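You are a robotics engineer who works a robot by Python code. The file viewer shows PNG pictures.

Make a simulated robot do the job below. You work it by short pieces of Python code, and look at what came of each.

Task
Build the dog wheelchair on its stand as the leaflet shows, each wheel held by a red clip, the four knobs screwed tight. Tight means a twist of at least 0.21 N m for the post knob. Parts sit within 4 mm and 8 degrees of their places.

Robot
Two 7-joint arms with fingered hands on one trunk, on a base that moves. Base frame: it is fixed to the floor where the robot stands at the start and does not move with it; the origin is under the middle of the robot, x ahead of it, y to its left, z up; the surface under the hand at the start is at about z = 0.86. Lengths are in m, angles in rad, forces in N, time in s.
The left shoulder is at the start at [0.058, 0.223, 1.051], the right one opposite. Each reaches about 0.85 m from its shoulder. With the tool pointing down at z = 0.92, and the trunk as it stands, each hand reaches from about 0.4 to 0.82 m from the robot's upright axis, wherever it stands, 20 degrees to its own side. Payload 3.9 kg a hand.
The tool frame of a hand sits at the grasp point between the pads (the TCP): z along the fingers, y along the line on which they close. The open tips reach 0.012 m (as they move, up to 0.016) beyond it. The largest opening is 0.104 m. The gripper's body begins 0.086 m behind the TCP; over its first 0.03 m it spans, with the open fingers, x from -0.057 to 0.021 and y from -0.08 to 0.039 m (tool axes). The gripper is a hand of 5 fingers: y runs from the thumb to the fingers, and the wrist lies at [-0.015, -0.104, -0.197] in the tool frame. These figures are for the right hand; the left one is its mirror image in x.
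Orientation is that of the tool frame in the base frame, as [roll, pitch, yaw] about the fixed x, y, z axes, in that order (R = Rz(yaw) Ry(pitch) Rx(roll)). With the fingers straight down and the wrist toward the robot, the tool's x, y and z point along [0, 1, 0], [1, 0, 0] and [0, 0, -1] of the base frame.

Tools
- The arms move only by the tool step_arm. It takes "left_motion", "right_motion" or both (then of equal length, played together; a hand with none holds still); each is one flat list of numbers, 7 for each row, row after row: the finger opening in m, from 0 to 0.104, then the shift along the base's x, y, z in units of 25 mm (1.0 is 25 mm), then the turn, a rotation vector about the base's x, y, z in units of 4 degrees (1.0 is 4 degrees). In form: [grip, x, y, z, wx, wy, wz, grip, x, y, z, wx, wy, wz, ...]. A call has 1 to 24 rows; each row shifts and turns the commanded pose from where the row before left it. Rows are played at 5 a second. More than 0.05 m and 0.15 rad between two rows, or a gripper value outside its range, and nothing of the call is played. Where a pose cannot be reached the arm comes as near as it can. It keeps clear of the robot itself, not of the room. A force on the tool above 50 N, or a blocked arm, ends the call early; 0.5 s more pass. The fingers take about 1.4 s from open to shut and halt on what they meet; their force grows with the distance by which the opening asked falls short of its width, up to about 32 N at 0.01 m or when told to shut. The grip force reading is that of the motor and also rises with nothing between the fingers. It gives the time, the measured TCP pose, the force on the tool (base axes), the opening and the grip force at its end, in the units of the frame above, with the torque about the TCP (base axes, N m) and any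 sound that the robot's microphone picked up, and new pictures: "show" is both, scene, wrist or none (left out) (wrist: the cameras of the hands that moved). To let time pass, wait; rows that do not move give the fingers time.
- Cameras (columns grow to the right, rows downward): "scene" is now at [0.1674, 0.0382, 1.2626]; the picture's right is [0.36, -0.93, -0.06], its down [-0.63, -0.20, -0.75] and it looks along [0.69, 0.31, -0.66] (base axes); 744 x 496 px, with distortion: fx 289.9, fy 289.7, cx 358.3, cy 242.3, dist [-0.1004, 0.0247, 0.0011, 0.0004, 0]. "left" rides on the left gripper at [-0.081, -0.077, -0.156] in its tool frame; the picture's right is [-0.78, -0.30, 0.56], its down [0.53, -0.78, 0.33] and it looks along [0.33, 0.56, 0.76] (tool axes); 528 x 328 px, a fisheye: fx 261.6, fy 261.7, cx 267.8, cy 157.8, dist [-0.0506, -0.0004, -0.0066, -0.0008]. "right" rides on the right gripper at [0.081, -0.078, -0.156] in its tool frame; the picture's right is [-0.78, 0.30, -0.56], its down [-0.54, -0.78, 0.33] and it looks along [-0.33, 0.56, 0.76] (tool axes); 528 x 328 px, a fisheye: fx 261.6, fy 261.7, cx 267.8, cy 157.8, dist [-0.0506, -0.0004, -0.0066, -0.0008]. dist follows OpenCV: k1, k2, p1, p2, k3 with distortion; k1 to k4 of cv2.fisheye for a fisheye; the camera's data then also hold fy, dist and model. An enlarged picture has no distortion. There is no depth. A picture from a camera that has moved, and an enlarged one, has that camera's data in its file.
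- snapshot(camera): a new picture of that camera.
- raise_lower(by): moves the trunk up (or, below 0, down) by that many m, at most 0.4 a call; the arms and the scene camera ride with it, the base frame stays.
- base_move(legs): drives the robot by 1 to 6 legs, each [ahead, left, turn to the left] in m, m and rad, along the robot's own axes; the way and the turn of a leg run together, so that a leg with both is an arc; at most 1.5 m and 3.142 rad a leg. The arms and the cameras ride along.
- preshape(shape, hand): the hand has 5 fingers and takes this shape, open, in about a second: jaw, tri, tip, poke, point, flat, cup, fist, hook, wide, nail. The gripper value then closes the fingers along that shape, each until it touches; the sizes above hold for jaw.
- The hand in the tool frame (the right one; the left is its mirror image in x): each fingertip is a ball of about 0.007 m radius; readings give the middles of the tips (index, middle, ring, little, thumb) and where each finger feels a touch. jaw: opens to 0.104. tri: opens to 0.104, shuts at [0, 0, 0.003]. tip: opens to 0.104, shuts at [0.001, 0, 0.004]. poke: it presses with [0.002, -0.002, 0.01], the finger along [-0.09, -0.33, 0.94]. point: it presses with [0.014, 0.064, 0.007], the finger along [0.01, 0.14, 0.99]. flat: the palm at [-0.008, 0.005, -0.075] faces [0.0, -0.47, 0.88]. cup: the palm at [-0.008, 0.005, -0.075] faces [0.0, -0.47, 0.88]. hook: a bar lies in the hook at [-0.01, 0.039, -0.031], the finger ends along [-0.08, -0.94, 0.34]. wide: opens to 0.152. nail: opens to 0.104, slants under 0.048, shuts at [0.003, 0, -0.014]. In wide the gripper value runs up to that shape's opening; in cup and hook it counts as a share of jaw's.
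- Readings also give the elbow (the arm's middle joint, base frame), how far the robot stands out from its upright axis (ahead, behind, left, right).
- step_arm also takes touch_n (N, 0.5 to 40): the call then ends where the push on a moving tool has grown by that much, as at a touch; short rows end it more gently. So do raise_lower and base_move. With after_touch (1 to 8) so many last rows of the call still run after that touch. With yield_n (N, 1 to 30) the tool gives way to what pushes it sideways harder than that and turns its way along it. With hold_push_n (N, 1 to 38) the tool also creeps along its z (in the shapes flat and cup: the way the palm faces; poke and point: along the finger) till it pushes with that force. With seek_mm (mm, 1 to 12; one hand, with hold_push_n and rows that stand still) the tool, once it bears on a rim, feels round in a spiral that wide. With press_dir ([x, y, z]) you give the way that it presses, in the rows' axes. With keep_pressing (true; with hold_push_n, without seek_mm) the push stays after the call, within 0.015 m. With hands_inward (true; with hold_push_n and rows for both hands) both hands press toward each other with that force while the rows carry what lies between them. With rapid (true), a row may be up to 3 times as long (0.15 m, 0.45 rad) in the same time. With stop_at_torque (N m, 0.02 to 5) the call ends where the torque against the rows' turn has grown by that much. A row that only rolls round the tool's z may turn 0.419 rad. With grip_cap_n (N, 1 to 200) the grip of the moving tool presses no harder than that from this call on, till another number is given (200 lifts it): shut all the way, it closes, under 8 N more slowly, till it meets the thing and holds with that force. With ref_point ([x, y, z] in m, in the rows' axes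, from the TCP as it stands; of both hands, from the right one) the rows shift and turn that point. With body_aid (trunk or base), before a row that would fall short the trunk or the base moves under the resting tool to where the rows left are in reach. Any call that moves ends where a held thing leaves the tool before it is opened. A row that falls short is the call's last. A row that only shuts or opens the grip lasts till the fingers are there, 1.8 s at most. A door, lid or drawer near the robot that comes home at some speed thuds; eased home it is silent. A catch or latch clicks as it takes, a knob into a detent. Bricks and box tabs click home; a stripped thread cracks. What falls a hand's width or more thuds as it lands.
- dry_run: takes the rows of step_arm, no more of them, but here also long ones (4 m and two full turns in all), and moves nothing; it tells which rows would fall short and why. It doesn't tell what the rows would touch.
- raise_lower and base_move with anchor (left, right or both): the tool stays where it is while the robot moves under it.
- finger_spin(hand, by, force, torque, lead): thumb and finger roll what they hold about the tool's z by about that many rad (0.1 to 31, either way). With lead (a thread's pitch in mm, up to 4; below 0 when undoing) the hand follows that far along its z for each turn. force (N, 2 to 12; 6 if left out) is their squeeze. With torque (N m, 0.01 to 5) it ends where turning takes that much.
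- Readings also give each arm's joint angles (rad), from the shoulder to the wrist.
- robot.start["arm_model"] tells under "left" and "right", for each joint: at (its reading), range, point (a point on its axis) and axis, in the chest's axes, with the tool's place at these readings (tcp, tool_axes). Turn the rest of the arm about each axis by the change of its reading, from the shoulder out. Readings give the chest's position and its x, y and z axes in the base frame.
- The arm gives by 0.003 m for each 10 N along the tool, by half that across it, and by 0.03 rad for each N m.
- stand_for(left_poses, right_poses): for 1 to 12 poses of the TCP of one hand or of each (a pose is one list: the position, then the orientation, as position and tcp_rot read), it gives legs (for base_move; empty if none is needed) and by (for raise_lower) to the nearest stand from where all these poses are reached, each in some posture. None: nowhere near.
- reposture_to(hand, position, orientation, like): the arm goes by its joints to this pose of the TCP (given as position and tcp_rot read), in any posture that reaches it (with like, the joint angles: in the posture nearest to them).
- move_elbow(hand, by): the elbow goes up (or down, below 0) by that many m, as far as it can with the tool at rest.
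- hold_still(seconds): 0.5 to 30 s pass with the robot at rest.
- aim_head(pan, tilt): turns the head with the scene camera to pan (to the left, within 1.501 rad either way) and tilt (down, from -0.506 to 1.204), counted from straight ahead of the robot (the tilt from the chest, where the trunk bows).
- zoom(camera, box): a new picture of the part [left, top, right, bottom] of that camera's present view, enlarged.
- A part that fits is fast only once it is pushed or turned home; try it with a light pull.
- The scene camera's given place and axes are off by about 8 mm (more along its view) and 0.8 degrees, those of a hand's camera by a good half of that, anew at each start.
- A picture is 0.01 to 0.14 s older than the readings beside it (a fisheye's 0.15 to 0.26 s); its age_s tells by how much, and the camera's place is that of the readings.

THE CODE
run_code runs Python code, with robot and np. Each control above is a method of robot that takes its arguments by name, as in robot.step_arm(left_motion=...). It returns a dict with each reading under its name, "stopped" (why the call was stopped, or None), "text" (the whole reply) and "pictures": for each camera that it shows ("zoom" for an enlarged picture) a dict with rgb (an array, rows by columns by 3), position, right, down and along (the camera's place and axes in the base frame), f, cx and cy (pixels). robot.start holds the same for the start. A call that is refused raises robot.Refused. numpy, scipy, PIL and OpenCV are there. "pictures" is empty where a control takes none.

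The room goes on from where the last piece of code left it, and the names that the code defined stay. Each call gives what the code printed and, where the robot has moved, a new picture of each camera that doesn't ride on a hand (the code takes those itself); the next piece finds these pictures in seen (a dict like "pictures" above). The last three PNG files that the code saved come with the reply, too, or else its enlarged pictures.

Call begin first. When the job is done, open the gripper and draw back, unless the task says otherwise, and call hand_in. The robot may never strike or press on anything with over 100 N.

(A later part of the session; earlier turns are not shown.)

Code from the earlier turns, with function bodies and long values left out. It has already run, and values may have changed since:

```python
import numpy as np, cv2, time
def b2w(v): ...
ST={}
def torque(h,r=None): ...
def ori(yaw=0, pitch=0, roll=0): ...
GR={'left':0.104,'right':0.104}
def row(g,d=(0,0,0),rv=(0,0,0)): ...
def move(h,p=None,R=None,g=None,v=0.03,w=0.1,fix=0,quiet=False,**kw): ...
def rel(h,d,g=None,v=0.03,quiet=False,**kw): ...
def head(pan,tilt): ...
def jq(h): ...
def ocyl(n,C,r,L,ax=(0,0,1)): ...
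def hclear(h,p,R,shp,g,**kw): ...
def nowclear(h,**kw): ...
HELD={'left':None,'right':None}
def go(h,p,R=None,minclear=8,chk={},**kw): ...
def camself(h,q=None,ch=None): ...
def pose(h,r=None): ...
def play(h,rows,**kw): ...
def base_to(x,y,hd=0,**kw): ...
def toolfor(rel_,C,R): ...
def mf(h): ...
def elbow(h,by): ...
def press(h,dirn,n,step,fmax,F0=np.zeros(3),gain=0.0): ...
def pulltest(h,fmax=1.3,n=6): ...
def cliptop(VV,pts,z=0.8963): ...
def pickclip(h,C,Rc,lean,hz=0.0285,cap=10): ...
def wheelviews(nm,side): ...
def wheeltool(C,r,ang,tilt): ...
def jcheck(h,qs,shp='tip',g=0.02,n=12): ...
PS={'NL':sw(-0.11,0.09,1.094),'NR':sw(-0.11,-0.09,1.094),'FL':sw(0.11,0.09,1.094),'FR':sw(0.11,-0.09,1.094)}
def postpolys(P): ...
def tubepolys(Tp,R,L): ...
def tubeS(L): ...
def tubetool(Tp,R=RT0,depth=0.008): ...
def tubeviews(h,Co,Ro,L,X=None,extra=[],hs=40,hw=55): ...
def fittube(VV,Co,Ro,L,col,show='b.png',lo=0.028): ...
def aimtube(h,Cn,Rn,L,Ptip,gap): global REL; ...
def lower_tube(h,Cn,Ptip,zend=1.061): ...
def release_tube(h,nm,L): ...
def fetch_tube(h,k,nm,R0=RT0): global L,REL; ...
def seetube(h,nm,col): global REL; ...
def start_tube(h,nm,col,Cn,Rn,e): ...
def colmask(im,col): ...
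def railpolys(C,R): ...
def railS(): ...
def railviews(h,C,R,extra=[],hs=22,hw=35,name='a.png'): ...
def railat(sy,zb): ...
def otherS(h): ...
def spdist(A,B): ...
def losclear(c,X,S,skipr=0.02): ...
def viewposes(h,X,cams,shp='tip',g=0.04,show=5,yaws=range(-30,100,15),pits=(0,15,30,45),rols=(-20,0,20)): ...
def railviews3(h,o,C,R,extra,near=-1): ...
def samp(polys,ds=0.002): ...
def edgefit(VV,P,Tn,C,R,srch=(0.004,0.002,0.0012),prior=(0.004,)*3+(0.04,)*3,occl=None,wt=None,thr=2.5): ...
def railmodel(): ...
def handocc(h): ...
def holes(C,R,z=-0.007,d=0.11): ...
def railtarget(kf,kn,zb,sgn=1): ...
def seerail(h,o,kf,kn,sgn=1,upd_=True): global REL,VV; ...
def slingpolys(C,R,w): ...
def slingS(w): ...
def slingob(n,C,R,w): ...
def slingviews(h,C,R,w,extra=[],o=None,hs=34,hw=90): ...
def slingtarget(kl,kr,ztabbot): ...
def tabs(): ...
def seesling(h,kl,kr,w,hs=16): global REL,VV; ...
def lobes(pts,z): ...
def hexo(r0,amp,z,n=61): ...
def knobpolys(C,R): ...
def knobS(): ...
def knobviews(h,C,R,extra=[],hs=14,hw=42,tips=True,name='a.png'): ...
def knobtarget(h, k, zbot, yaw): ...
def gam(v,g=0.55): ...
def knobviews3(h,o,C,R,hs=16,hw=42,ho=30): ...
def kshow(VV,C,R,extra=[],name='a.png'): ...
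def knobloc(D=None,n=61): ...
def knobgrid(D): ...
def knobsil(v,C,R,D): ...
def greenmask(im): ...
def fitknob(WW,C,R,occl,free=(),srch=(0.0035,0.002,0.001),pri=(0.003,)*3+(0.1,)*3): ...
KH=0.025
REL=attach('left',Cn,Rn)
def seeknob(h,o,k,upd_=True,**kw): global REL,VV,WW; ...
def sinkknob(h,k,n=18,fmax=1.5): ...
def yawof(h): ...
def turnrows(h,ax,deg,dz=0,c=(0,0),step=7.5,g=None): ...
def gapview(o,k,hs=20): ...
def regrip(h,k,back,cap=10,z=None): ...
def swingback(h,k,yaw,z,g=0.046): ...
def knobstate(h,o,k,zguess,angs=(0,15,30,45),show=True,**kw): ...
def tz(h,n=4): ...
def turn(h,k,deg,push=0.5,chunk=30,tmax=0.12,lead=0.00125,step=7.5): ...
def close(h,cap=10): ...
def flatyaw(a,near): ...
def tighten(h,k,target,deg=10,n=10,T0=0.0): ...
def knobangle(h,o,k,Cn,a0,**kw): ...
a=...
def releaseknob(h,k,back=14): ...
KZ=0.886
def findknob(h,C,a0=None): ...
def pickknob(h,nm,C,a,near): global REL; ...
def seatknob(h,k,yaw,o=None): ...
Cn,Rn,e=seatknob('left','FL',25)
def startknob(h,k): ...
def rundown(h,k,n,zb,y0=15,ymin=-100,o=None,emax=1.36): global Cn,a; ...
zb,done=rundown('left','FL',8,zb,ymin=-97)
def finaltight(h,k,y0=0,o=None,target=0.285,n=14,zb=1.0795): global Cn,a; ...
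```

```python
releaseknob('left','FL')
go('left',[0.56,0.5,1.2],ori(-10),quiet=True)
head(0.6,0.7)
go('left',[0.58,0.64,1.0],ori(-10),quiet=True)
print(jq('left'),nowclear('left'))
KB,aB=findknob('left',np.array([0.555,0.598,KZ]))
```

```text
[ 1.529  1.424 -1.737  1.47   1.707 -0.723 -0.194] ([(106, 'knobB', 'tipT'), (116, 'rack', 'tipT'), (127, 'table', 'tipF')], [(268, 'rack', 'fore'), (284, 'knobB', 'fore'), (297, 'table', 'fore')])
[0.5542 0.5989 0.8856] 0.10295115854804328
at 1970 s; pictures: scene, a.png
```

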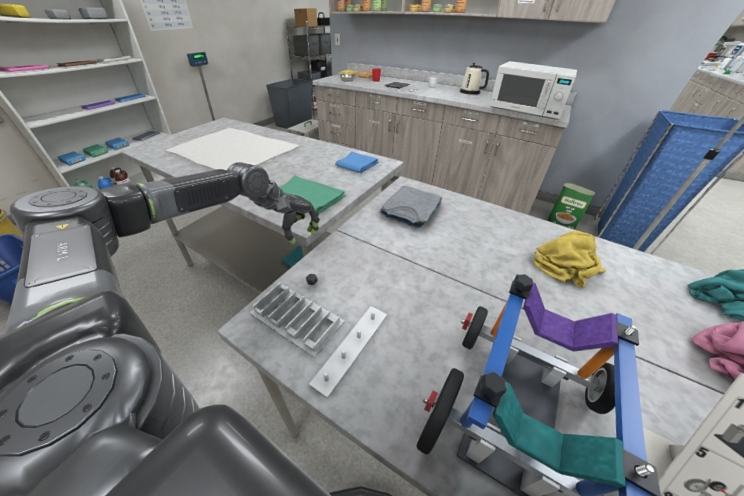

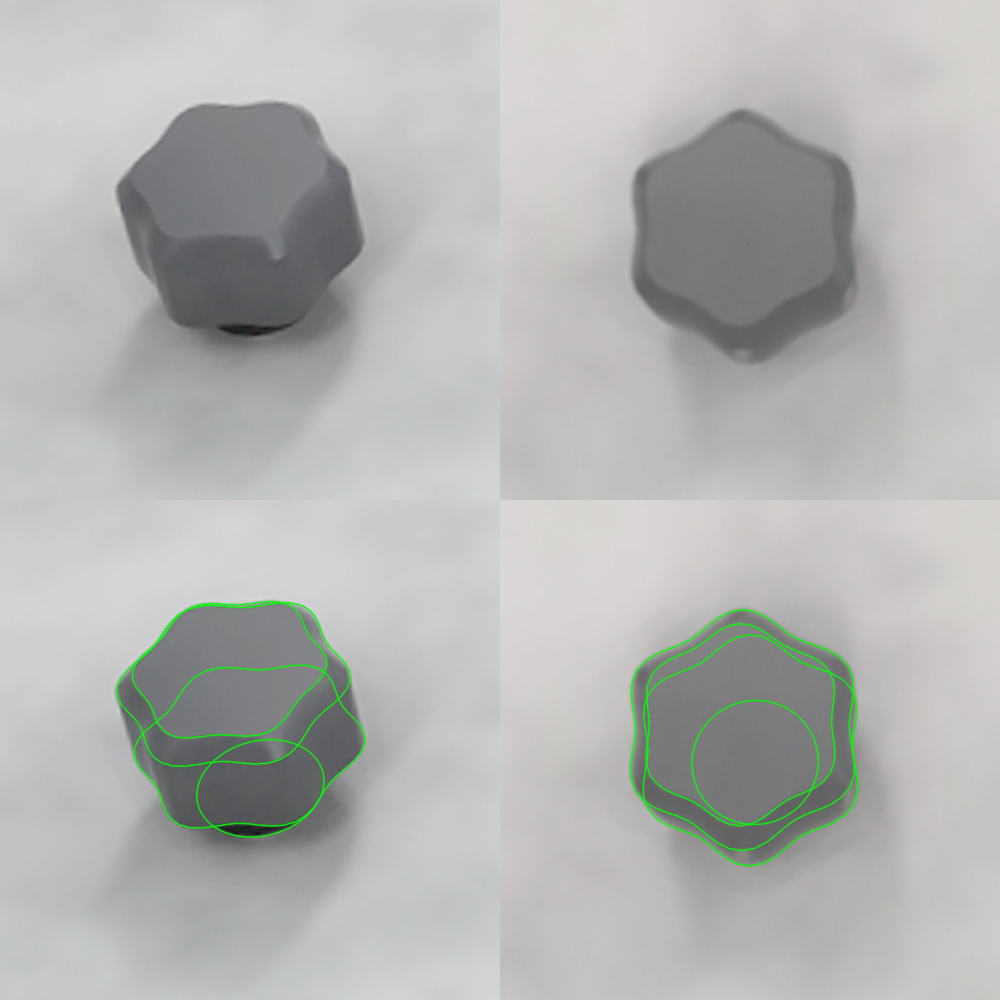

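```python
pickknob('left','knobB',KB,aB,-30)
p,R=pose('left');go('left',[p[0],p[1]-0.1,1.19],R,quiet=True);go('left',[0.56,0.4,1.2],R,quiet=True)
base_to(0.1,-0.06,0)
head(0.05,0.65)
go('left',*toolfor(REL,*knobtarget('left','FR',1.15,25)),quiet=True)
go('left',*toolfor(REL,*knobtarget('left','FR',1.105,25)),v=0.01,minclear=4)
print(jq('left'),nowclear('left'))
for y in (40,-30,-60,-100): print(y,hclear('left',PS['FR']+[0,0,0.004],ori(y),'tri',0.046,skip=('A2postR',)))
Cn,Rn,e=seeknob('left',None,'FR')
```

```text
left p [0.5542 0.5984 0.882 ] yaw,pitch,roll -30.0 -0.4 0.3 F [-0.2  1.3  0.8] T [0.   0.   0.01] gap 0.048 gf 0.2
t 1976.3 I [-9.1 18.2  4.4] M [ 7.6 19.8  4.1] T [  0.5 -21.4   3.2] gf 7.5 F [ 0.6 -0.3  0.2]
t 1977.5 I [-9.1 18.2  4.4] M [ 7.6 19.8  4.1] T [  0.5 -21.4   3.2] gf 7.0 F [-0.8  0.4  0.1]
base [ 0.1016 -0.0585] 0.1 None
left p [ 0.6293 -0.0592  1.1259] yaw,pitch,roll 25.0 -0.3 0.4 F [ 0.9  0.6 -1.3] T [-0.02 -0.01  0.01] gap 0.0228 gf 7.7
[ 1.787  0.155 -1.656  1.477  1.154 -1.655  1.726] ([(24, 'A2postR', 'tipT'), (34, 'purpleS-1', 'tipF'), (35, 'purpleT-1', 'tipF')], [(162, 'knobOnNL', 'upper'), (175, 'A1postL', 'upper'), (178, 'leaf', 'fore')])
40 [(7, 'purpleS-1', 'tipF'), (10, 'purpleT-1', 'tipT'), (15, 'railRon', 'tipF')]
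-30 [(8, 'purpleS-1', 'tipT'), (10, 'purpleT-1', 'tipF'), (15, 'railRon', 'tipF')]
-60 [(8, 'purpleS-1', 'tipT'), (10, 'purpleT-1', 'tipF'), (17, 'railRon', 'tipF')]
-100 [(9, 'purpleS-1', 'tipT'), (12, 'purpleT-1', 'tipF'), (20, 'railRon', 'tipF')]
 knob dC [-0.2 -0.5 -0.8] tilt [0.8 1.3] dyaw -0.1 n [99, 105] res 0.19 {}
 mouth-tip [-0.3 -1.4  9. ] F [ 0.37  0.14 -0.02] T [0.01 0.01 0.  ]
at 1990 s; pictures: scene, a.png
```

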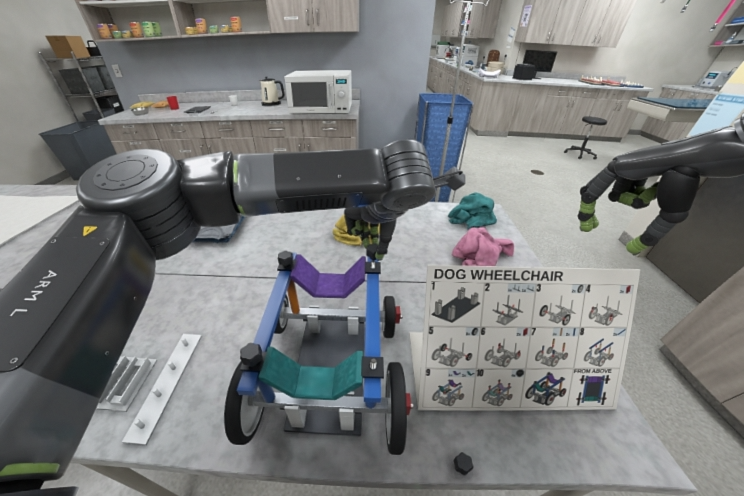

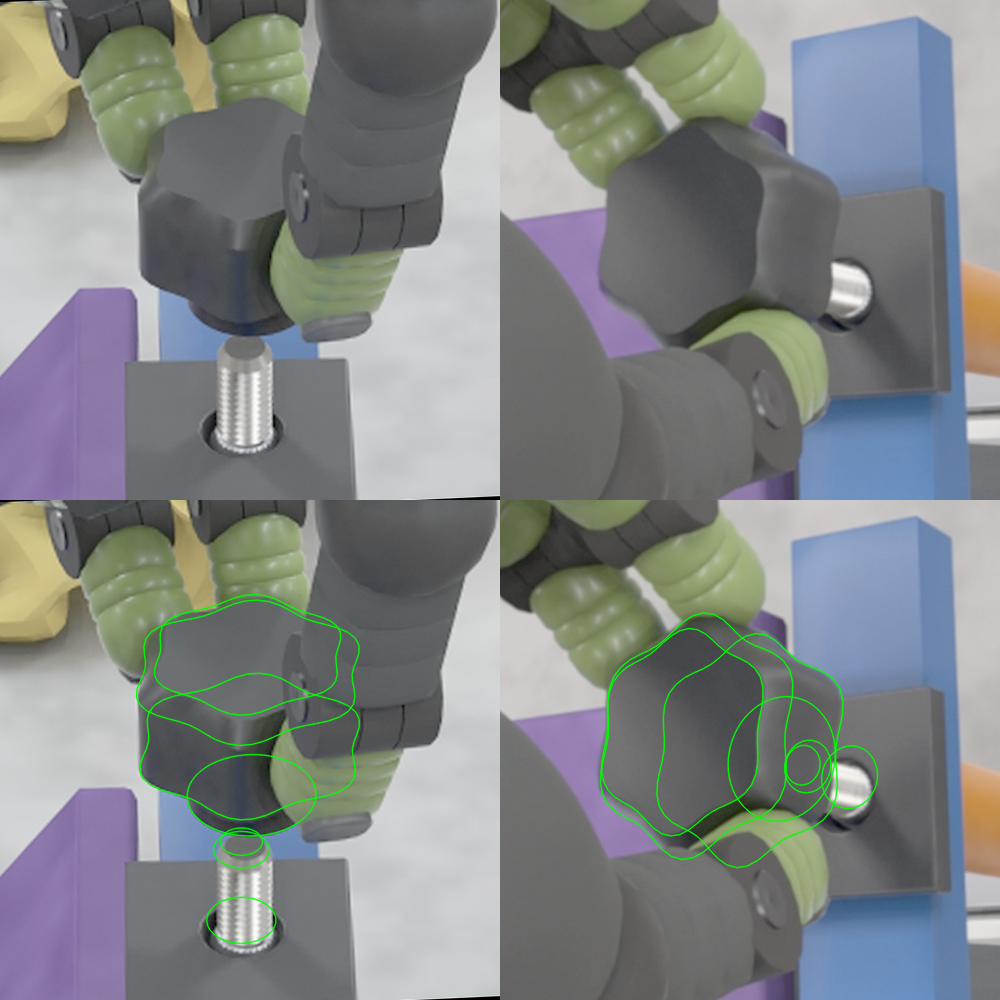

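```python
PS['FR'][0]-=0.0018;PS['FR'][1]-=0.0002
Cn,Rn,e=seatknob('left','FR',25)
```

```text
knob dC [ 1.   0.7 -0.6] tilt [-0.7 -1.2] dyaw -0.8 n [108, 114] res 0.11 {}
 mouth-tip [1.1 0.9 3.9] F [ 0.11 -0.11 -0.59] T [-0.02  0.01 -0.01]
 knob dC [ 0.1  0.9 -0.3] tilt [-0.2 -0.4] dyaw -1.4 n [100, 103] res 0.13 {}
 mouth-tip [-0.1  1.   2.6] F [ 0.36 -0.14 -0.14] T [-0.03  0.02  0.02]
  depth -0.2 [ 0.13  0.1  -0.12]
  depth 1.1 [-0.12  0.51 -0.2 ]
  depth 1.8 [ 0.61 -0.44 -0.07]
  depth 2.7 [ 0.7  -0.51 -0.05]
  depth 3.7 [ 0.26 -0.32 -0.08]
  depth 4.6 [ 0.98 -0.3   0.51]
  depth 5.4 [ 0.58 -0.44  0.04]
  depth 6.2 [ 0.38 -0.88 -0.1 ]
  depth 7.6 [ 1.46 -0.58  0.91]
  depth 8.6 [ 1.03 -0.68  0.18]
  depth 9.7 [ 0.99  0.51 -0.62]
  depth 10.7 [ 0.92 -0.13  0.09]
  depth 11.2 [ 1.   -1.03  1.85]
 knob dC [-0.3 -0.4  1. ] tilt [-0.4  0.2] dyaw 0.4 n [99, 111] res 0.12 {}
 mouth-tip [  0.1  -0.5 -10.2] F [ 1.21 -0.66  2.18] T [0.03 0.   0.01]
at 2007 s; pictures: scene, a.png
```

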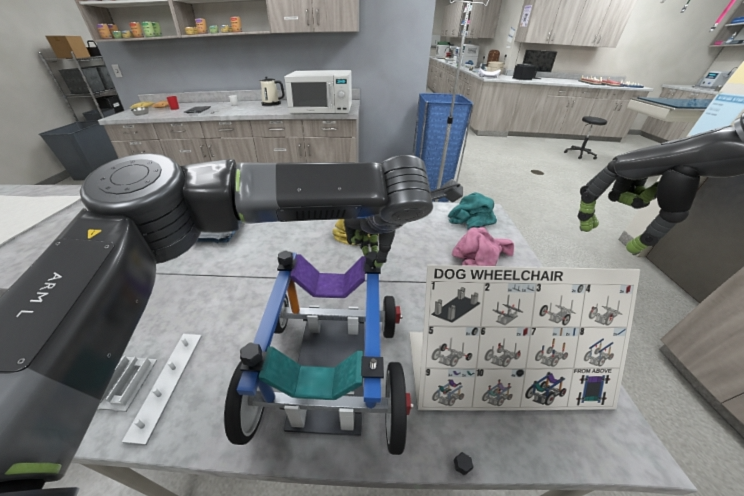

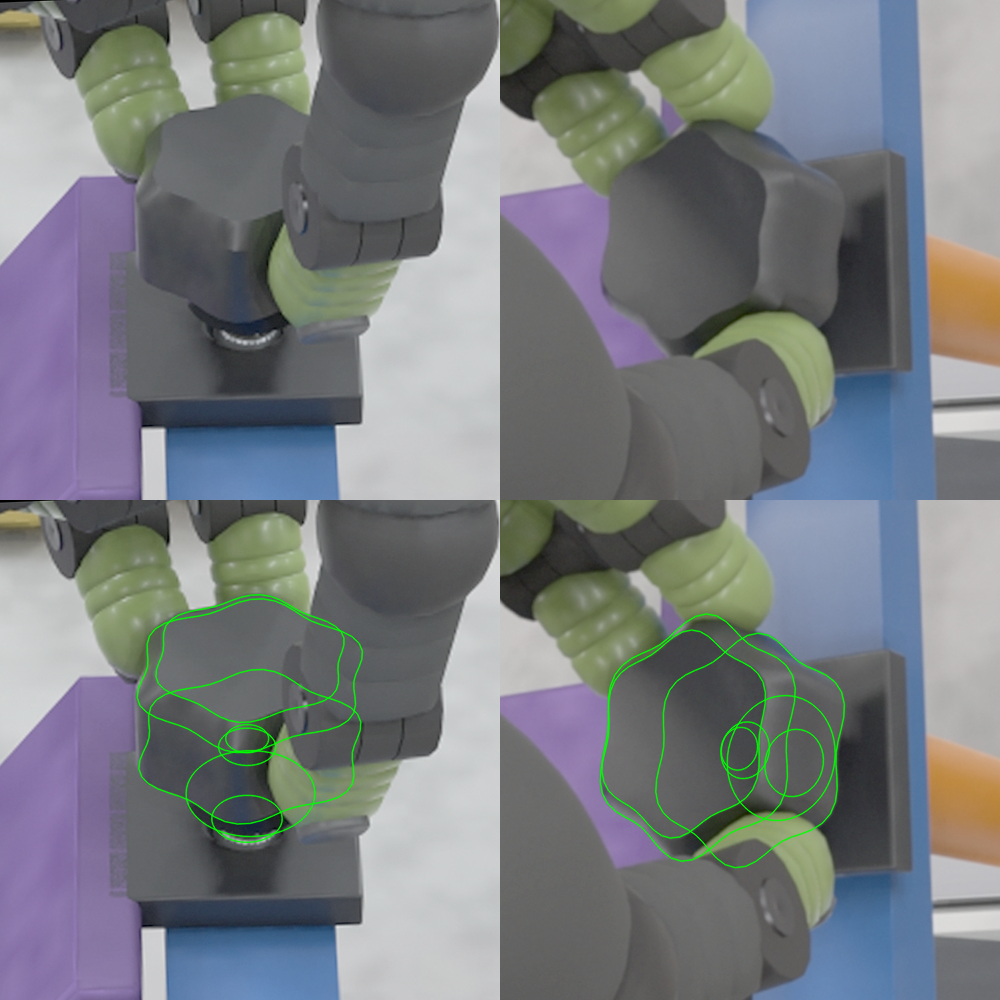

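```python
PS['FR'][0]+=0.0005;PS['FR'][1]-=0.0005
assert startknob('left','FR')
zb,done=rundown('left','FR',9,1.0846,ymin=-97);print(zb,done,jq('left'),camself('left'),nowclear('left'))
```

```text
yaw -5 z 1.1064 F [-0.04 -0.71  1.06] Tz 0.02
  yaw -35 z 1.1058 F [-0.61 -1.65  1.32] Tz 0.05
  yaw -65 z 1.1055 F [-0.86  0.3   2.57] Tz 0.04
  yaw -95 z 1.1056 F [0.51 0.21 2.74] Tz 0.04
 pull [0.2  0.21 1.56]
 pull [-0.56  0.06 -1.27]
 pull [-0.76  0.25 -1.4 ]
 knob bottom 1.0842 xy [0.2 0.2] lobe angle 54.7
  yaw -17 z 1.1045 F [-0.26  0.59  0.55] Tz 0.07
  yaw -60 z 1.1044 F [-1.14  2.43  0.18] Tz -0.03
  yaw -97 z 1.1044 F [0.4  0.95 0.12] Tz 0.09
 knob bottom 1.0845 xy [-0.3  0.2] lobe angle 57.3
  yaw -15 z 1.1044 F [-1.3  -0.37 -0.21] Tz 0.03
  yaw -57 z 1.1042 F [-1.14  0.8  -0.17] Tz 0.03
  yaw -97 z 1.1039 F [-0.63  1.4   1.13] Tz 0.03
 knob bottom 1.0834 xy [ 0.1 -0.8] lobe angle 52.5
  yaw -19 z 1.1033 F [0.21 0.97 0.08] Tz 0.02
  yaw -61 z 1.1033 F [1.21 2.49 0.01] Tz 0.03
  yaw -97 z 1.1032 F [-0.01  1.29 -0.07] Tz 0.08
 knob bottom 1.0840 xy [-0.7  0. ] lobe angle 57.7
  yaw -14 z 1.1044 F [-1.03  0.53 -0.16] Tz 0.04
  yaw -56 z 1.1041 F [ 0.15  0.78 -0.18] Tz 0.02
  yaw -97 z 1.1040 F [ 0.12 -0.82  0.04] Tz 0.02
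elbow [0.4326 0.2195 1.3031] [ 1.719  0.227 -1.621  1.566  1.063 -1.574  1.6  ] None
 knob bottom 1.0828 xy [-0.9 -0.9] lobe angle 56.4
  yaw -16 z 1.1046 F [-0.1   0.38  0.  ] Tz 0.02
  yaw -58 z 1.1046 F [ 0.14  0.35 -0.22] Tz 0.02
  yaw -97 z 1.1043 F [ 0.49  0.17 -0.14] Tz 0.04
 knob bottom 1.0823 xy [-0.1 -0.8] lobe angle 55.9
  yaw -16 z 1.1024 F [-0.07  1.97 -0.02] Tz 0.03
  yaw -58 z 1.1021 F [0.63 0.69 0.27] Tz 0.01
  yaw -97 z 1.1023 F [1.85 1.23 0.08] Tz 0.00
 knob bottom 1.0821 xy [-0.2 -0.4] lobe angle 56.9
  yaw -15 z 1.1026 F [-0.5   3.36 -0.2 ] Tz 0.03
  yaw -57 z 1.1025 F [0.91 1.89 0.27] Tz 0.02
  yaw -97 z 1.1023 F [2.49 0.44 0.58] Tz 0.04
 knob bottom 1.0815 xy [-0.2 -0.4] lobe angle 56.2
  yaw -16 z 1.1021 F [-0.06  0.96  0.26] Tz 0.03
  yaw -58 z 1.1021 F [0.6  0.18 0.35] Tz 0.00
  yaw -97 z 1.1022 F [ 1.37  0.41 -0.1 ] Tz 0.03
 knob bottom 1.0805 xy [-0.4 -1. ] lobe angle 55.6
  yaw -16 z 1.1014 F [0.1  0.53 0.5 ] Tz 0.03
  yaw -58 z 1.1013 F [ 1.12  0.2  -0.12] Tz 0.02
  yaw -97 z 1.1012 F [1.56 0.29 0.92] Tz 0.05
1.0804018356733425 False [ 1.564  0.309 -1.393  1.121  1.988 -1.307 -0.911] 23 ([(5, 'A2postR', 'tipT'), (9, 'purpleS-1', 'tipT'), (10, 'purpleT-1', 'tipT')], [(125, 'knobOnNL', 'upper'), (140, 'A1postL', 'upper'), (140, 'knobOnFL', 'fore')])
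at 2158 s; pictures: scene, a.png
```

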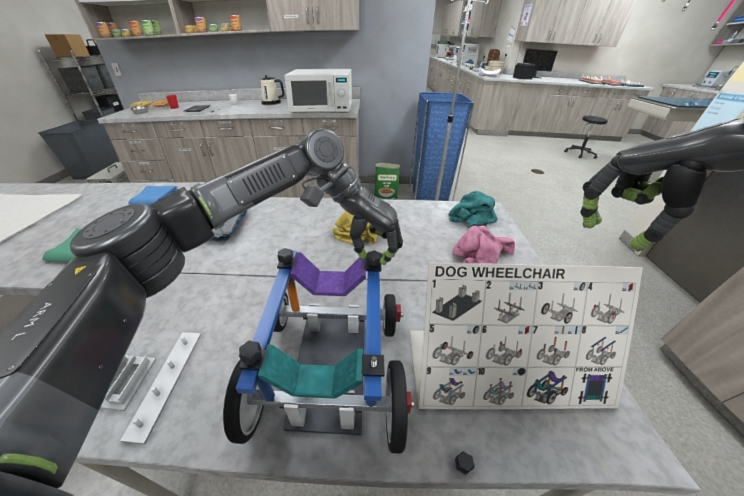

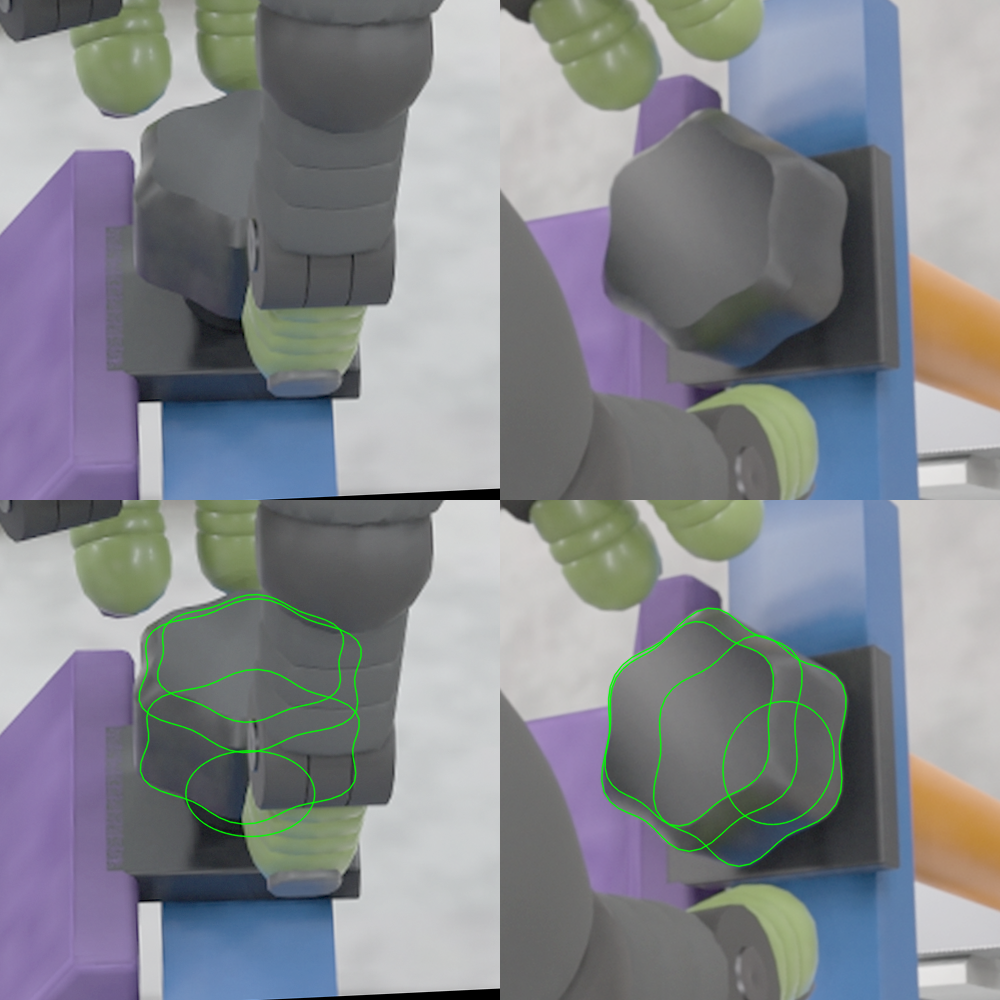

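```python
zb,done=rundown('left','FR',6,zb,ymin=-97);print(zb,done)
```

```text
knob bottom 1.0802 xy [-0.2 -0.8] lobe angle 56.6
  yaw -15 z 1.1006 F [-0.52  2.83 -0.17] Tz 0.02
  yaw -57 z 1.1003 F [ 1.68  1.27 -0.02] Tz 0.02
  yaw -97 z 1.1004 F [ 2.88  0.31 -0.07] Tz 0.04
 knob bottom 1.0801 xy [-1.2 -1.6] lobe angle 57.3
  yaw -15 z 1.1012 F [-1.01 -0.83 -0.03] Tz 0.01
  yaw -57 z 1.1011 F [0.93 0.27 0.51] Tz 0.03
  yaw -97 z 1.1009 F [ 0.3  -0.51 -0.07] Tz 0.06
 knob bottom 1.0802 xy [-0.9 -0.9] lobe angle 59.9
  yaw -12 z 1.0999 F [-0.62  0.46  0.01] Tz 0.12
  yaw -54 z 1.0999 F [-1.13  2.99  0.35] Tz 0.21
torque rose: Tz 0.2
1.0798735024342467 True
at 2206 s; pictures: scene, a.png
```

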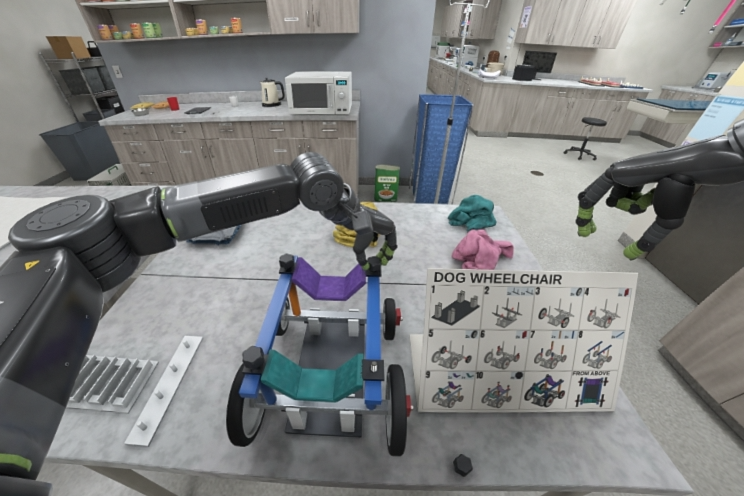

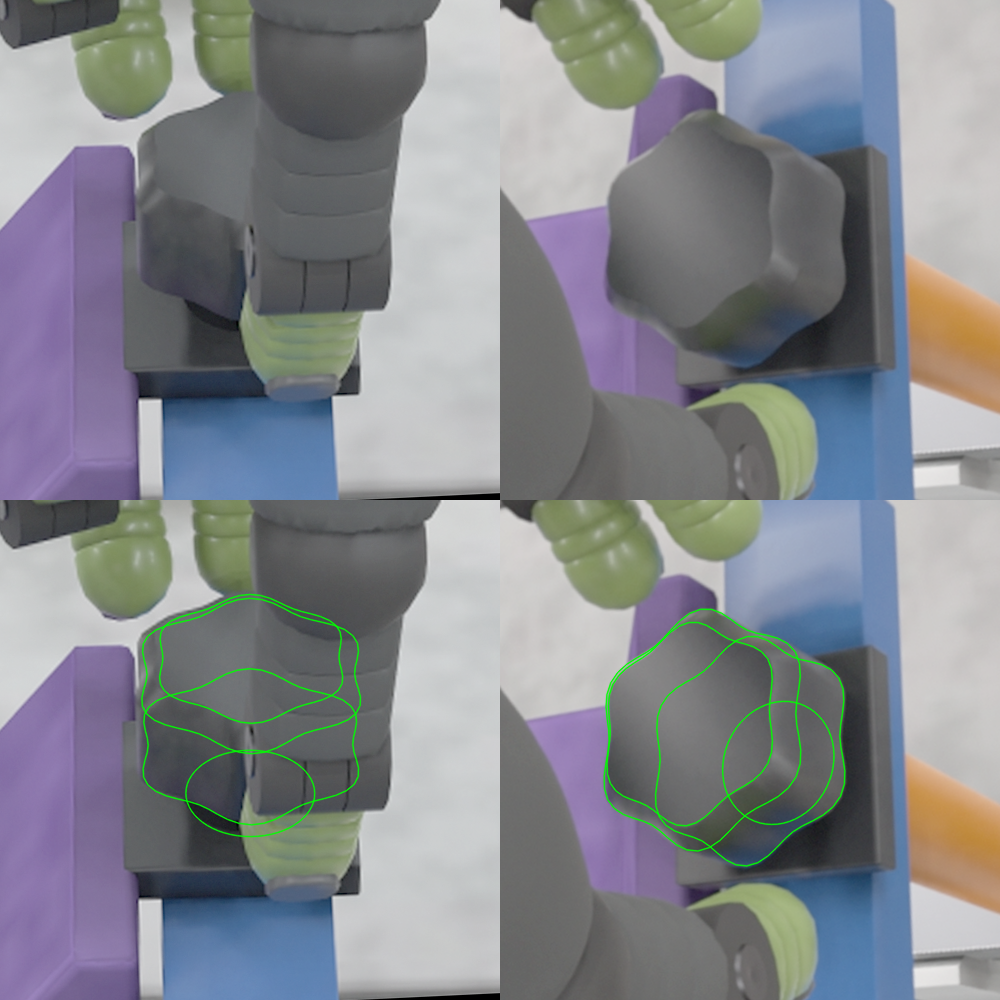

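```python
finaltight('left','FR',y0=-10)
```

```text
knob bottom 1.0797 xy [0.9 0. ] lobe angle 52.9
zero -0.003
   knob angle 54.5
  yaw -41 F [ 0.06  1.42 -0.03] Tz 0.02 then 0.013 I [-9. 18.  4.] M [ 9. 19.  4.] T [ -1. -20.   3.] gf 14.0
   knob angle 54.8
  yaw -44 F [ 0.54  1.1  -0.28] Tz 0.05 then 0.079 I [-8. 19.  4.] M [ 9. 18.  4.] T [ -1. -19.   3.] gf 20.2
   knob angle 54.3
  yaw -48 F [0.29 3.17 0.03] Tz 0.15 then 0.159 I [-8. 19.  4.] M [ 9. 18.  4.] T [ -1. -19.   2.] gf 20.1
   knob angle 53.6
  yaw -52 F [-0.53  3.29 -0.09] Tz 0.20 then 0.203 I [-8. 19.  4.] M [ 9. 18.  4.] T [ -2. -19.   3.] gf 19.9
   knob angle 52.2
  yaw -56 F [ 1.01  2.84 -0.1 ] Tz 0.23 then 0.189 I [-8. 19.  4.] M [ 9. 18.  4.] T [  0. -19.   4.] gf 20.0
   knob angle 48.1
  yaw -63 F [1.94 0.91 0.27] Tz 0.24 then 0.249 I [-8. 20.  3.] M [ 9. 18.  4.] T [  0. -19.   4.] gf 20.2
   knob angle 43.2
  yaw -67 F [-1.68  1.55  0.35] Tz 0.22 then 0.236 I [-8. 20.  3.] M [ 9. 18.  4.] T [  0. -19.   4.] gf 20.2
   knob angle 40.1
  yaw -71 F [1.13 0.69 0.  ] Tz 0.26 then 0.253 I [-10.  19.   4.] M [ 9. 18.  4.] T [  1. -19.   3.] gf 20.4
   knob angle 35.7
  yaw -75 F [0.83 0.36 0.04] Tz 0.27 then 0.249 I [-9. 19.  3.] M [ 9. 17.  4.] T [ -1. -20.   4.] gf 19.9
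   knob angle 35.5
  yaw -79 F [2.12 0.47 0.03] Tz 0.24 then 0.273 I [-8. 20.  4.] M [ 9. 17.  4.] T [  1. -20.   3.] gf 20.0
   knob angle 31.6
  yaw -83 F [-0.83  0.52  0.23] Tz 0.28 then 0.266 I [-8. 20.  4.] M [ 9. 17.  4.] T [  1. -20.   3.] gf 20.0
   knob angle 26.9
  yaw -87 F [1.1  0.27 0.79] Tz 0.28 then 0.289 I [-8. 20.  4.] M [ 9. 17.  4.] T [  1. -20.   3.] gf 19.7
   knob angle 24.5
end: twist 0.119, knob turned 30.0, hand 51.2
at 2259 s; pictures: scene, a.png
```

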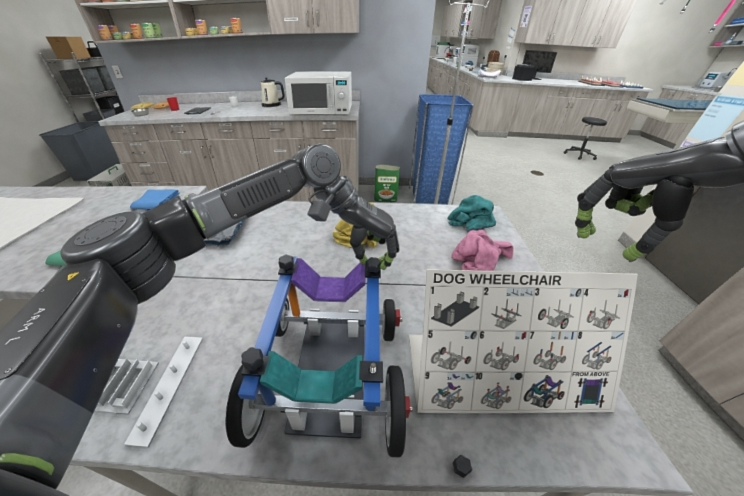

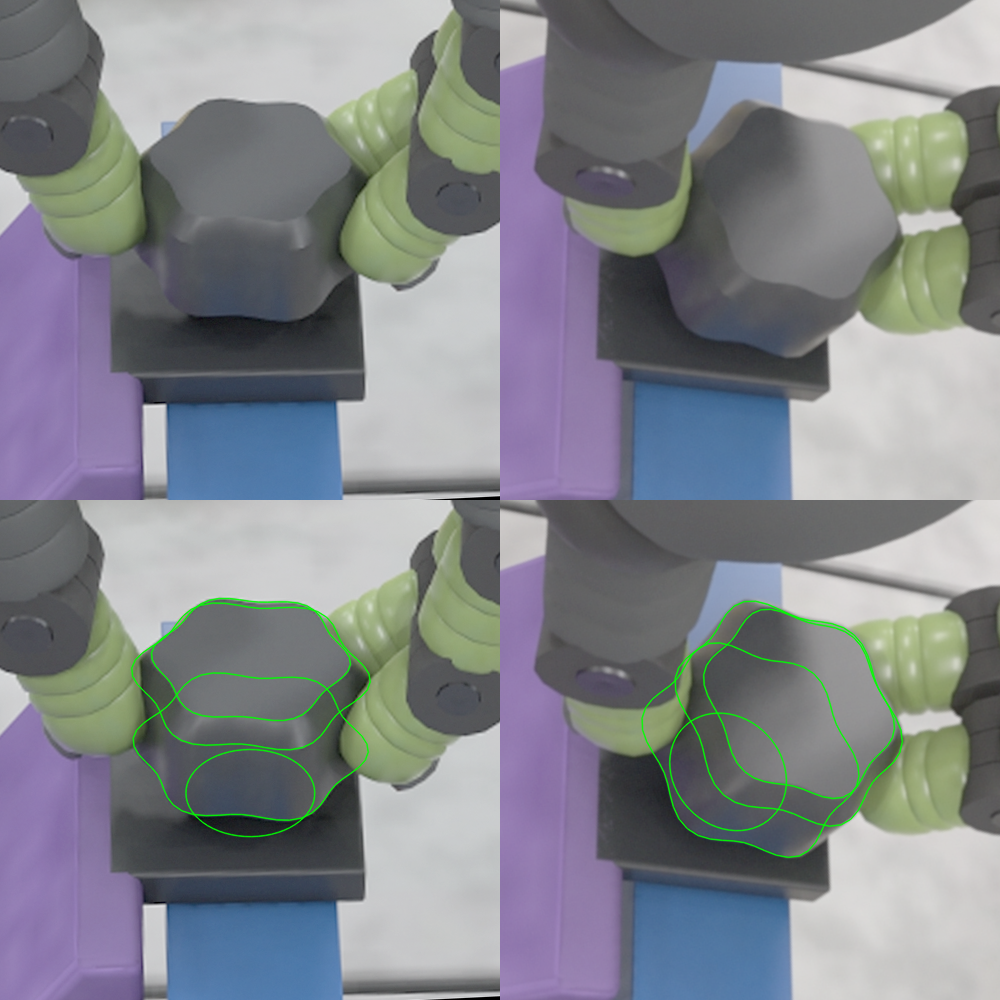

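```python
finaltight('left','FR',y0=-10,target=0.265,n=9)
```

```text
knob bottom 1.0798 xy [ 0.3 -0.1] lobe angle 38.6
zero -0.002
   knob angle 39.2
  yaw 5 F [-1.08  2.2  -0.19] Tz 0.00 then 0.022 I [-8. 19.  4.] M [ 9. 17.  4.] T [  1. -21.   3.] gf 19.6
   knob angle 40.5
  yaw 1 F [-0.56  2.04 -0.13] Tz 0.15 then 0.125 I [-9. 19.  4.] M [ 9. 17.  4.] T [ -1. -21.   2.] gf 20.1
   knob angle 39.5
  yaw -3 F [-0.55  1.81 -0.29] Tz 0.18 then 0.208 I [-9. 19.  4.] M [ 9. 16.  4.] T [ -1. -21.   2.] gf 19.8
   knob angle 39.0
  yaw -7 F [-0.81  1.51 -0.07] Tz 0.23 then 0.215 I [-9. 19.  4.] M [ 9. 16.  4.] T [ -1. -21.   2.] gf 20.1
   knob angle 38.8
  yaw -11 F [-0.4   1.64  0.23] Tz 0.27 then 0.252 I [-9. 19.  4.] M [ 9. 16.  4.] T [ -1. -21.   2.] gf 19.3
   knob angle 36.0
  yaw -15 F [-0.34  1.19  0.4 ] Tz 0.25 then 0.248 I [-9. 19.  4.] M [ 9. 16.  4.] T [ -1. -20.   3.] gf 20.1
   knob angle 33.3
  yaw -19 F [1.76 0.92 0.03] Tz 0.23 then 0.288 I [-9. 20.  4.] M [ 9. 16.  4.] T [ -1. -20.   3.] gf 20.6
   knob angle 31.0
end: twist -0.002, knob turned 8.2, hand 27.8
at 2298 s; pictures: scene, a.png
```

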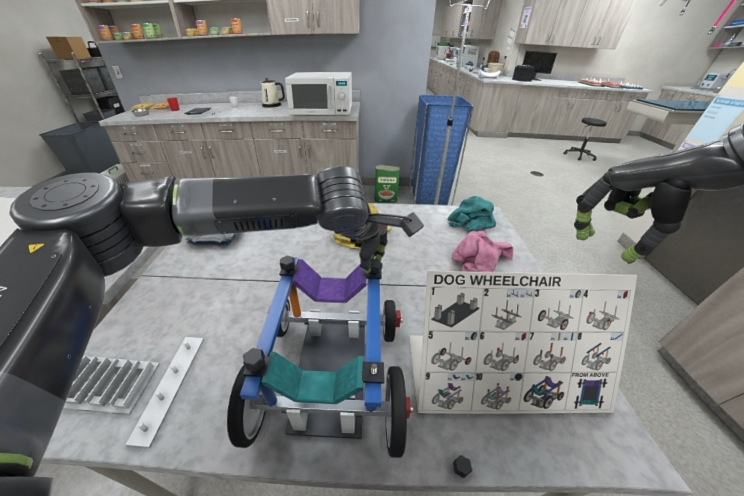

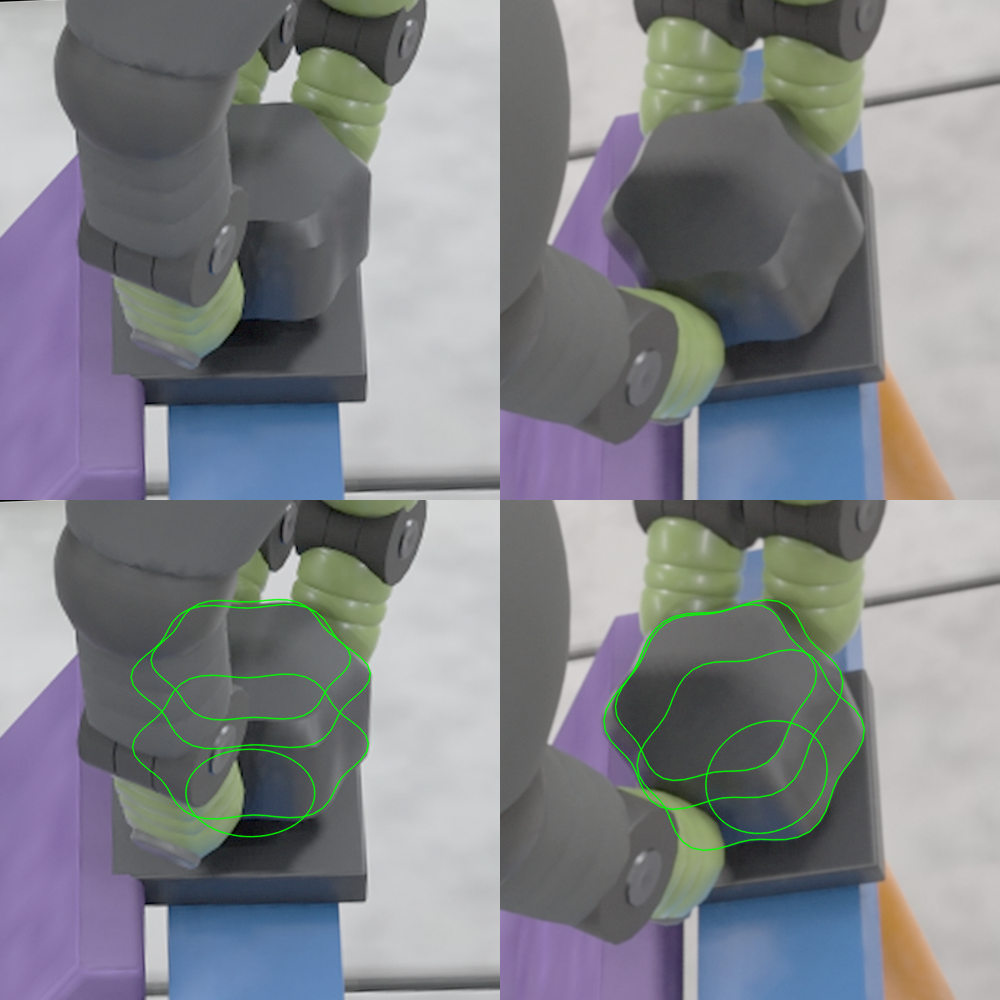

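```python
h='left';k='FR'
print(np.array(ST['left_fingertips'])[[0,1,4]]*1000,torque(h),mf(h))
play(h,[row(0.046)]*3)
Cn,a=knobstate(h,None,k,1.0795)
```

```text
[[ -8.2  20.8   3.8]
 [  8.4  14.6   4.1]
 [  2.6 -18.    1.6]] [-0.0203 -0.0359 -0.11  ] [3.33 5.72 0.25]
 knob bottom 1.0796 xy [-0.  -0.8] lobe angle 33.0
at 2301 s; pictures: scene, a.png
```

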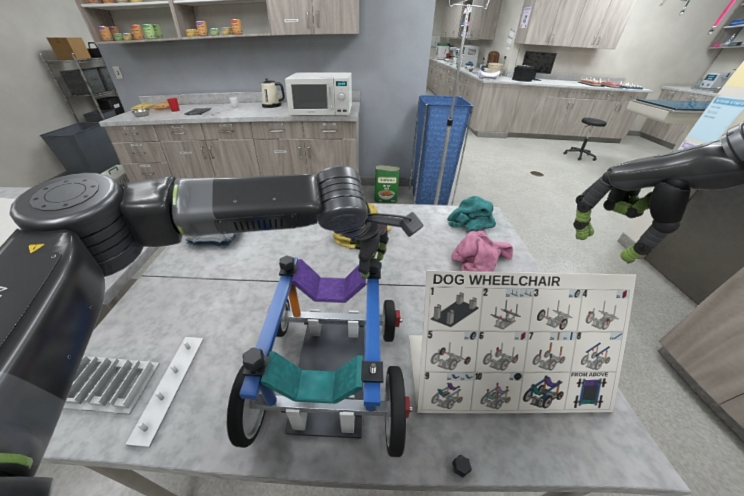

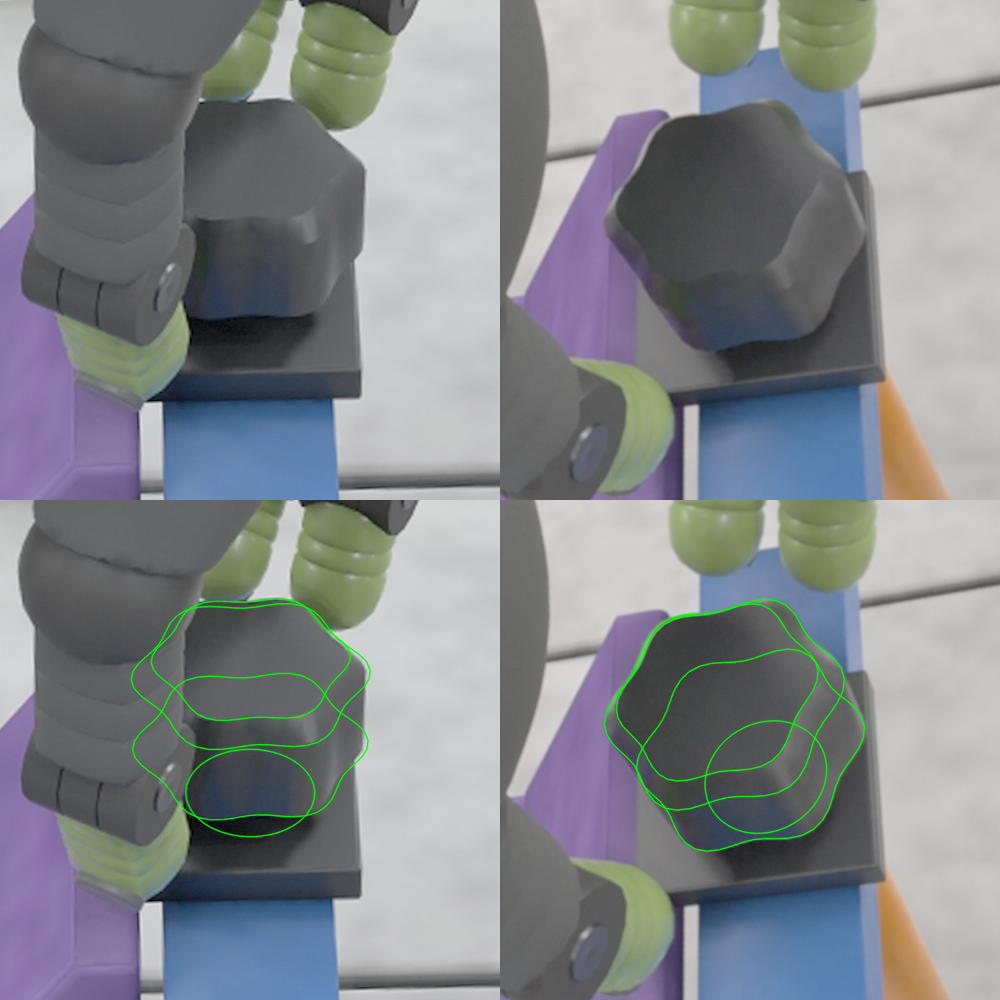

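```python
def snug(h,k,y0=-10,o=None,target=0.29,n=10,zb=1.0795,cap=25,back=10):
    global Cn,a
    swingback(h,k,y0,zb+KH-0.005);Cn,a=knobstate(h,o,k,zb);Cn[2]=zb+KH
    swingback(h,k,flatyaw(a,y0),zb+KH-0.005);T0=tz(h,6)/2;print('zero %.3f'%T0)
    a=a0=knobangle(h,o,k,Cn,a);close(h,cap);play(h,[row(GR[h])]*4);ys=yawof(h);tp=0;slip=False
    for i in range(n):
        t=tighten(h,k,target,4,1,T0);a=knobangle(h,o,k,Cn,a-1.0)
        if i>3 and t<0.08: slip=True;break
        if t>target: break
    t=torque(h)[2]-T0
    if not slip and t>0.15: play(h,turnrows(h,PS[k],back,step=3.5)+[row(GR[h])]);print('after easing back: Tz %.2f'%torque(h)[2])
    play(h,[row(0.046)]*3);a=knobangle(h,o,k,Cn,a)
    print('knob turned %.1f'%(a0-a))
snug('left','FR')
```

```text
knob bottom 1.0807 xy [-0.2  0.2] lobe angle 32.8
zero 0.003
   knob angle 32.7
  yaw -1 F [ 1.21 -0.11  0.1 ] Tz 0.01 then -0.003 I [-8. 19.  4.] M [ 9. 18.  4.] T [  0. -20.   3.] gf 18.1
   knob angle 33.3
  yaw -5 F [-0.69  2.7  -0.09] Tz 0.12 then 0.104 I [-9. 19.  4.] M [ 9. 17.  4.] T [ -0. -19.   3.] gf 25.4
   knob angle 32.8
  yaw -9 F [-0.8   2.54  0.2 ] Tz 0.16 then 0.214 I [-10.  18.   3.] M [ 8. 17.  4.] T [  0. -20.   3.] gf 24.7
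   knob angle 32.1
  yaw -13 F [-0.9   0.47  0.02] Tz 0.22 then 0.214 I [-8. 19.  4.] M [10. 17.  4.] T [ -1. -21.   3.] gf 24.5
   knob angle 31.7
  yaw -17 F [-0.88  1.75  0.24] Tz 0.31 then 0.264 I [-8. 19.  4.] M [ 8. 17.  4.] T [  1. -21.   3.] gf 24.9
   knob angle 28.5
  yaw -21 F [-0.56  1.07  0.04] Tz 0.26 then 0.274 I [-8. 19.  4.] M [ 8. 17.  4.] T [  1. -21.   3.] gf 24.7
   knob angle 25.2
  yaw -24 F [1.78 2.33 0.36] Tz 0.27 then 0.304 I [-8. 19.  4.] M [ 8. 17.  4.] T [ -0. -20.   4.] gf 24.7
   knob angle 23.4
after easing back: Tz 0.15
   knob angle 24.2
knob turned 8.5
at 2336 s; pictures: scene, a.png
```

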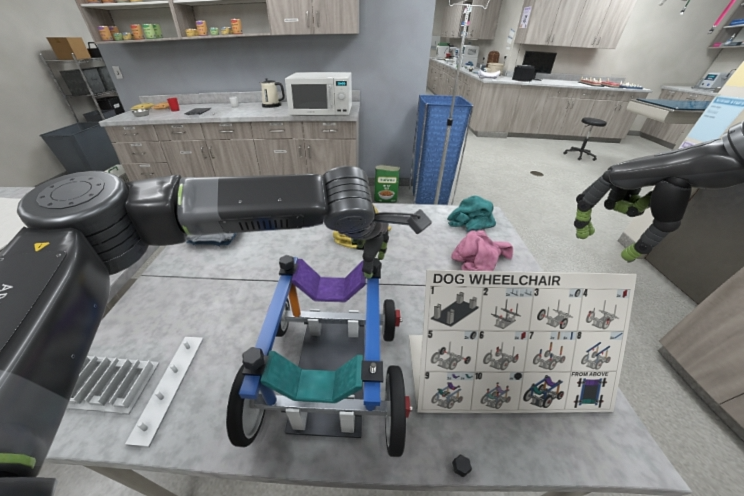

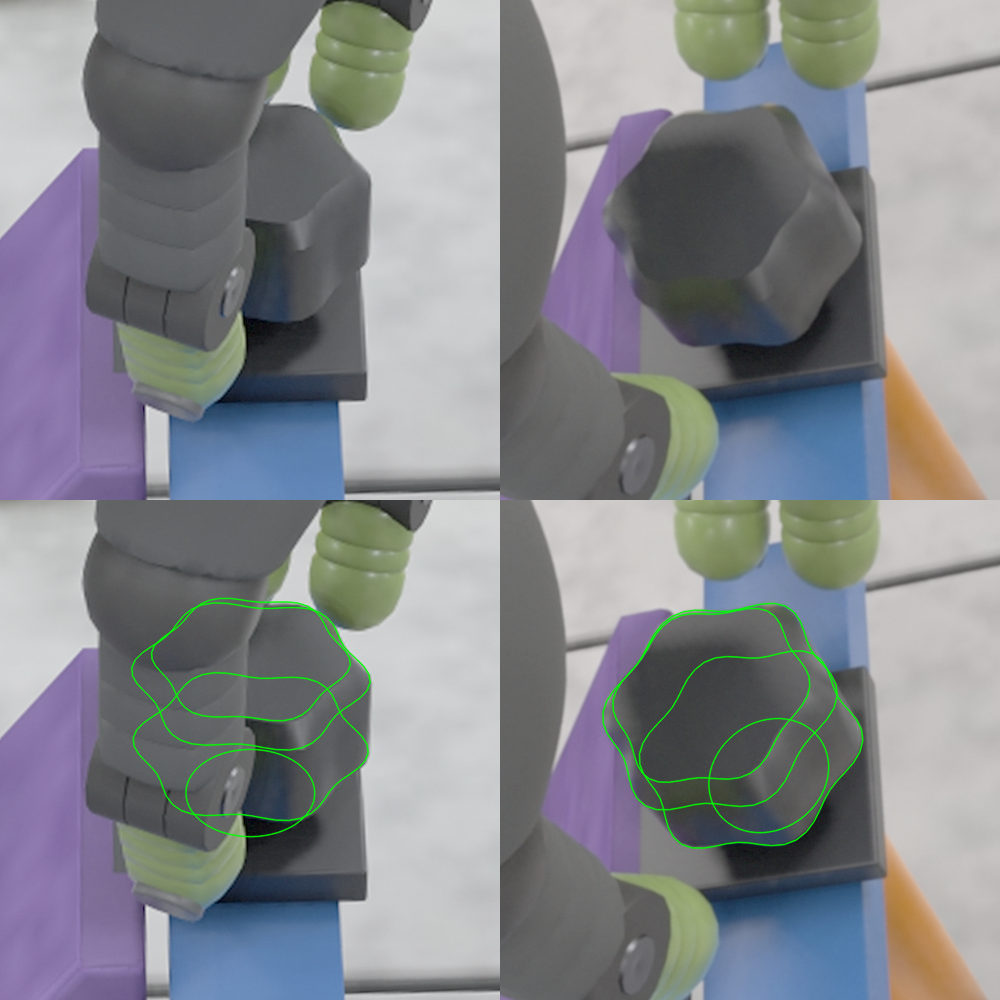

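```python
h='left'
play(h,[row(0.048)]*2);HELD[h]=None
ocyl('knobOnFR',np.r_[PS['FR'][:2],1.092],0.0165,0.025)
rel(h,(0,0,0.04),v=0.012,quiet=True);p,R=pose(h);move(h,[p[0],p[1],1.2],R,quiet=True)
base_to(0.10,0.122,0)
print(pose(h)[0],yawof(h),b2w(ST['left_elbow']))
go(h,np.r_[PS['FL'][:2],1.15],ori(-10))
Cn,a=knobstate(h,None,'FL',1.0795)
```

```text
base [0.1024 0.1238] 0.0 None
[0.6262 0.1131 1.1966] -15.343429512394245 [0.4108 0.4408 1.3625]
left p [0.6262 0.1275 1.1485] yaw,pitch,roll -10.3 -0.0 -0.1 F [ 1.  -0.8 -0.4] T [0.   0.01 0.01] gap 0.0472 gf 0.0
 knob bottom 1.0797 xy [ 0.5 -0.7] lobe angle 10.4
at 2343 s; pictures: scene, a.png
```

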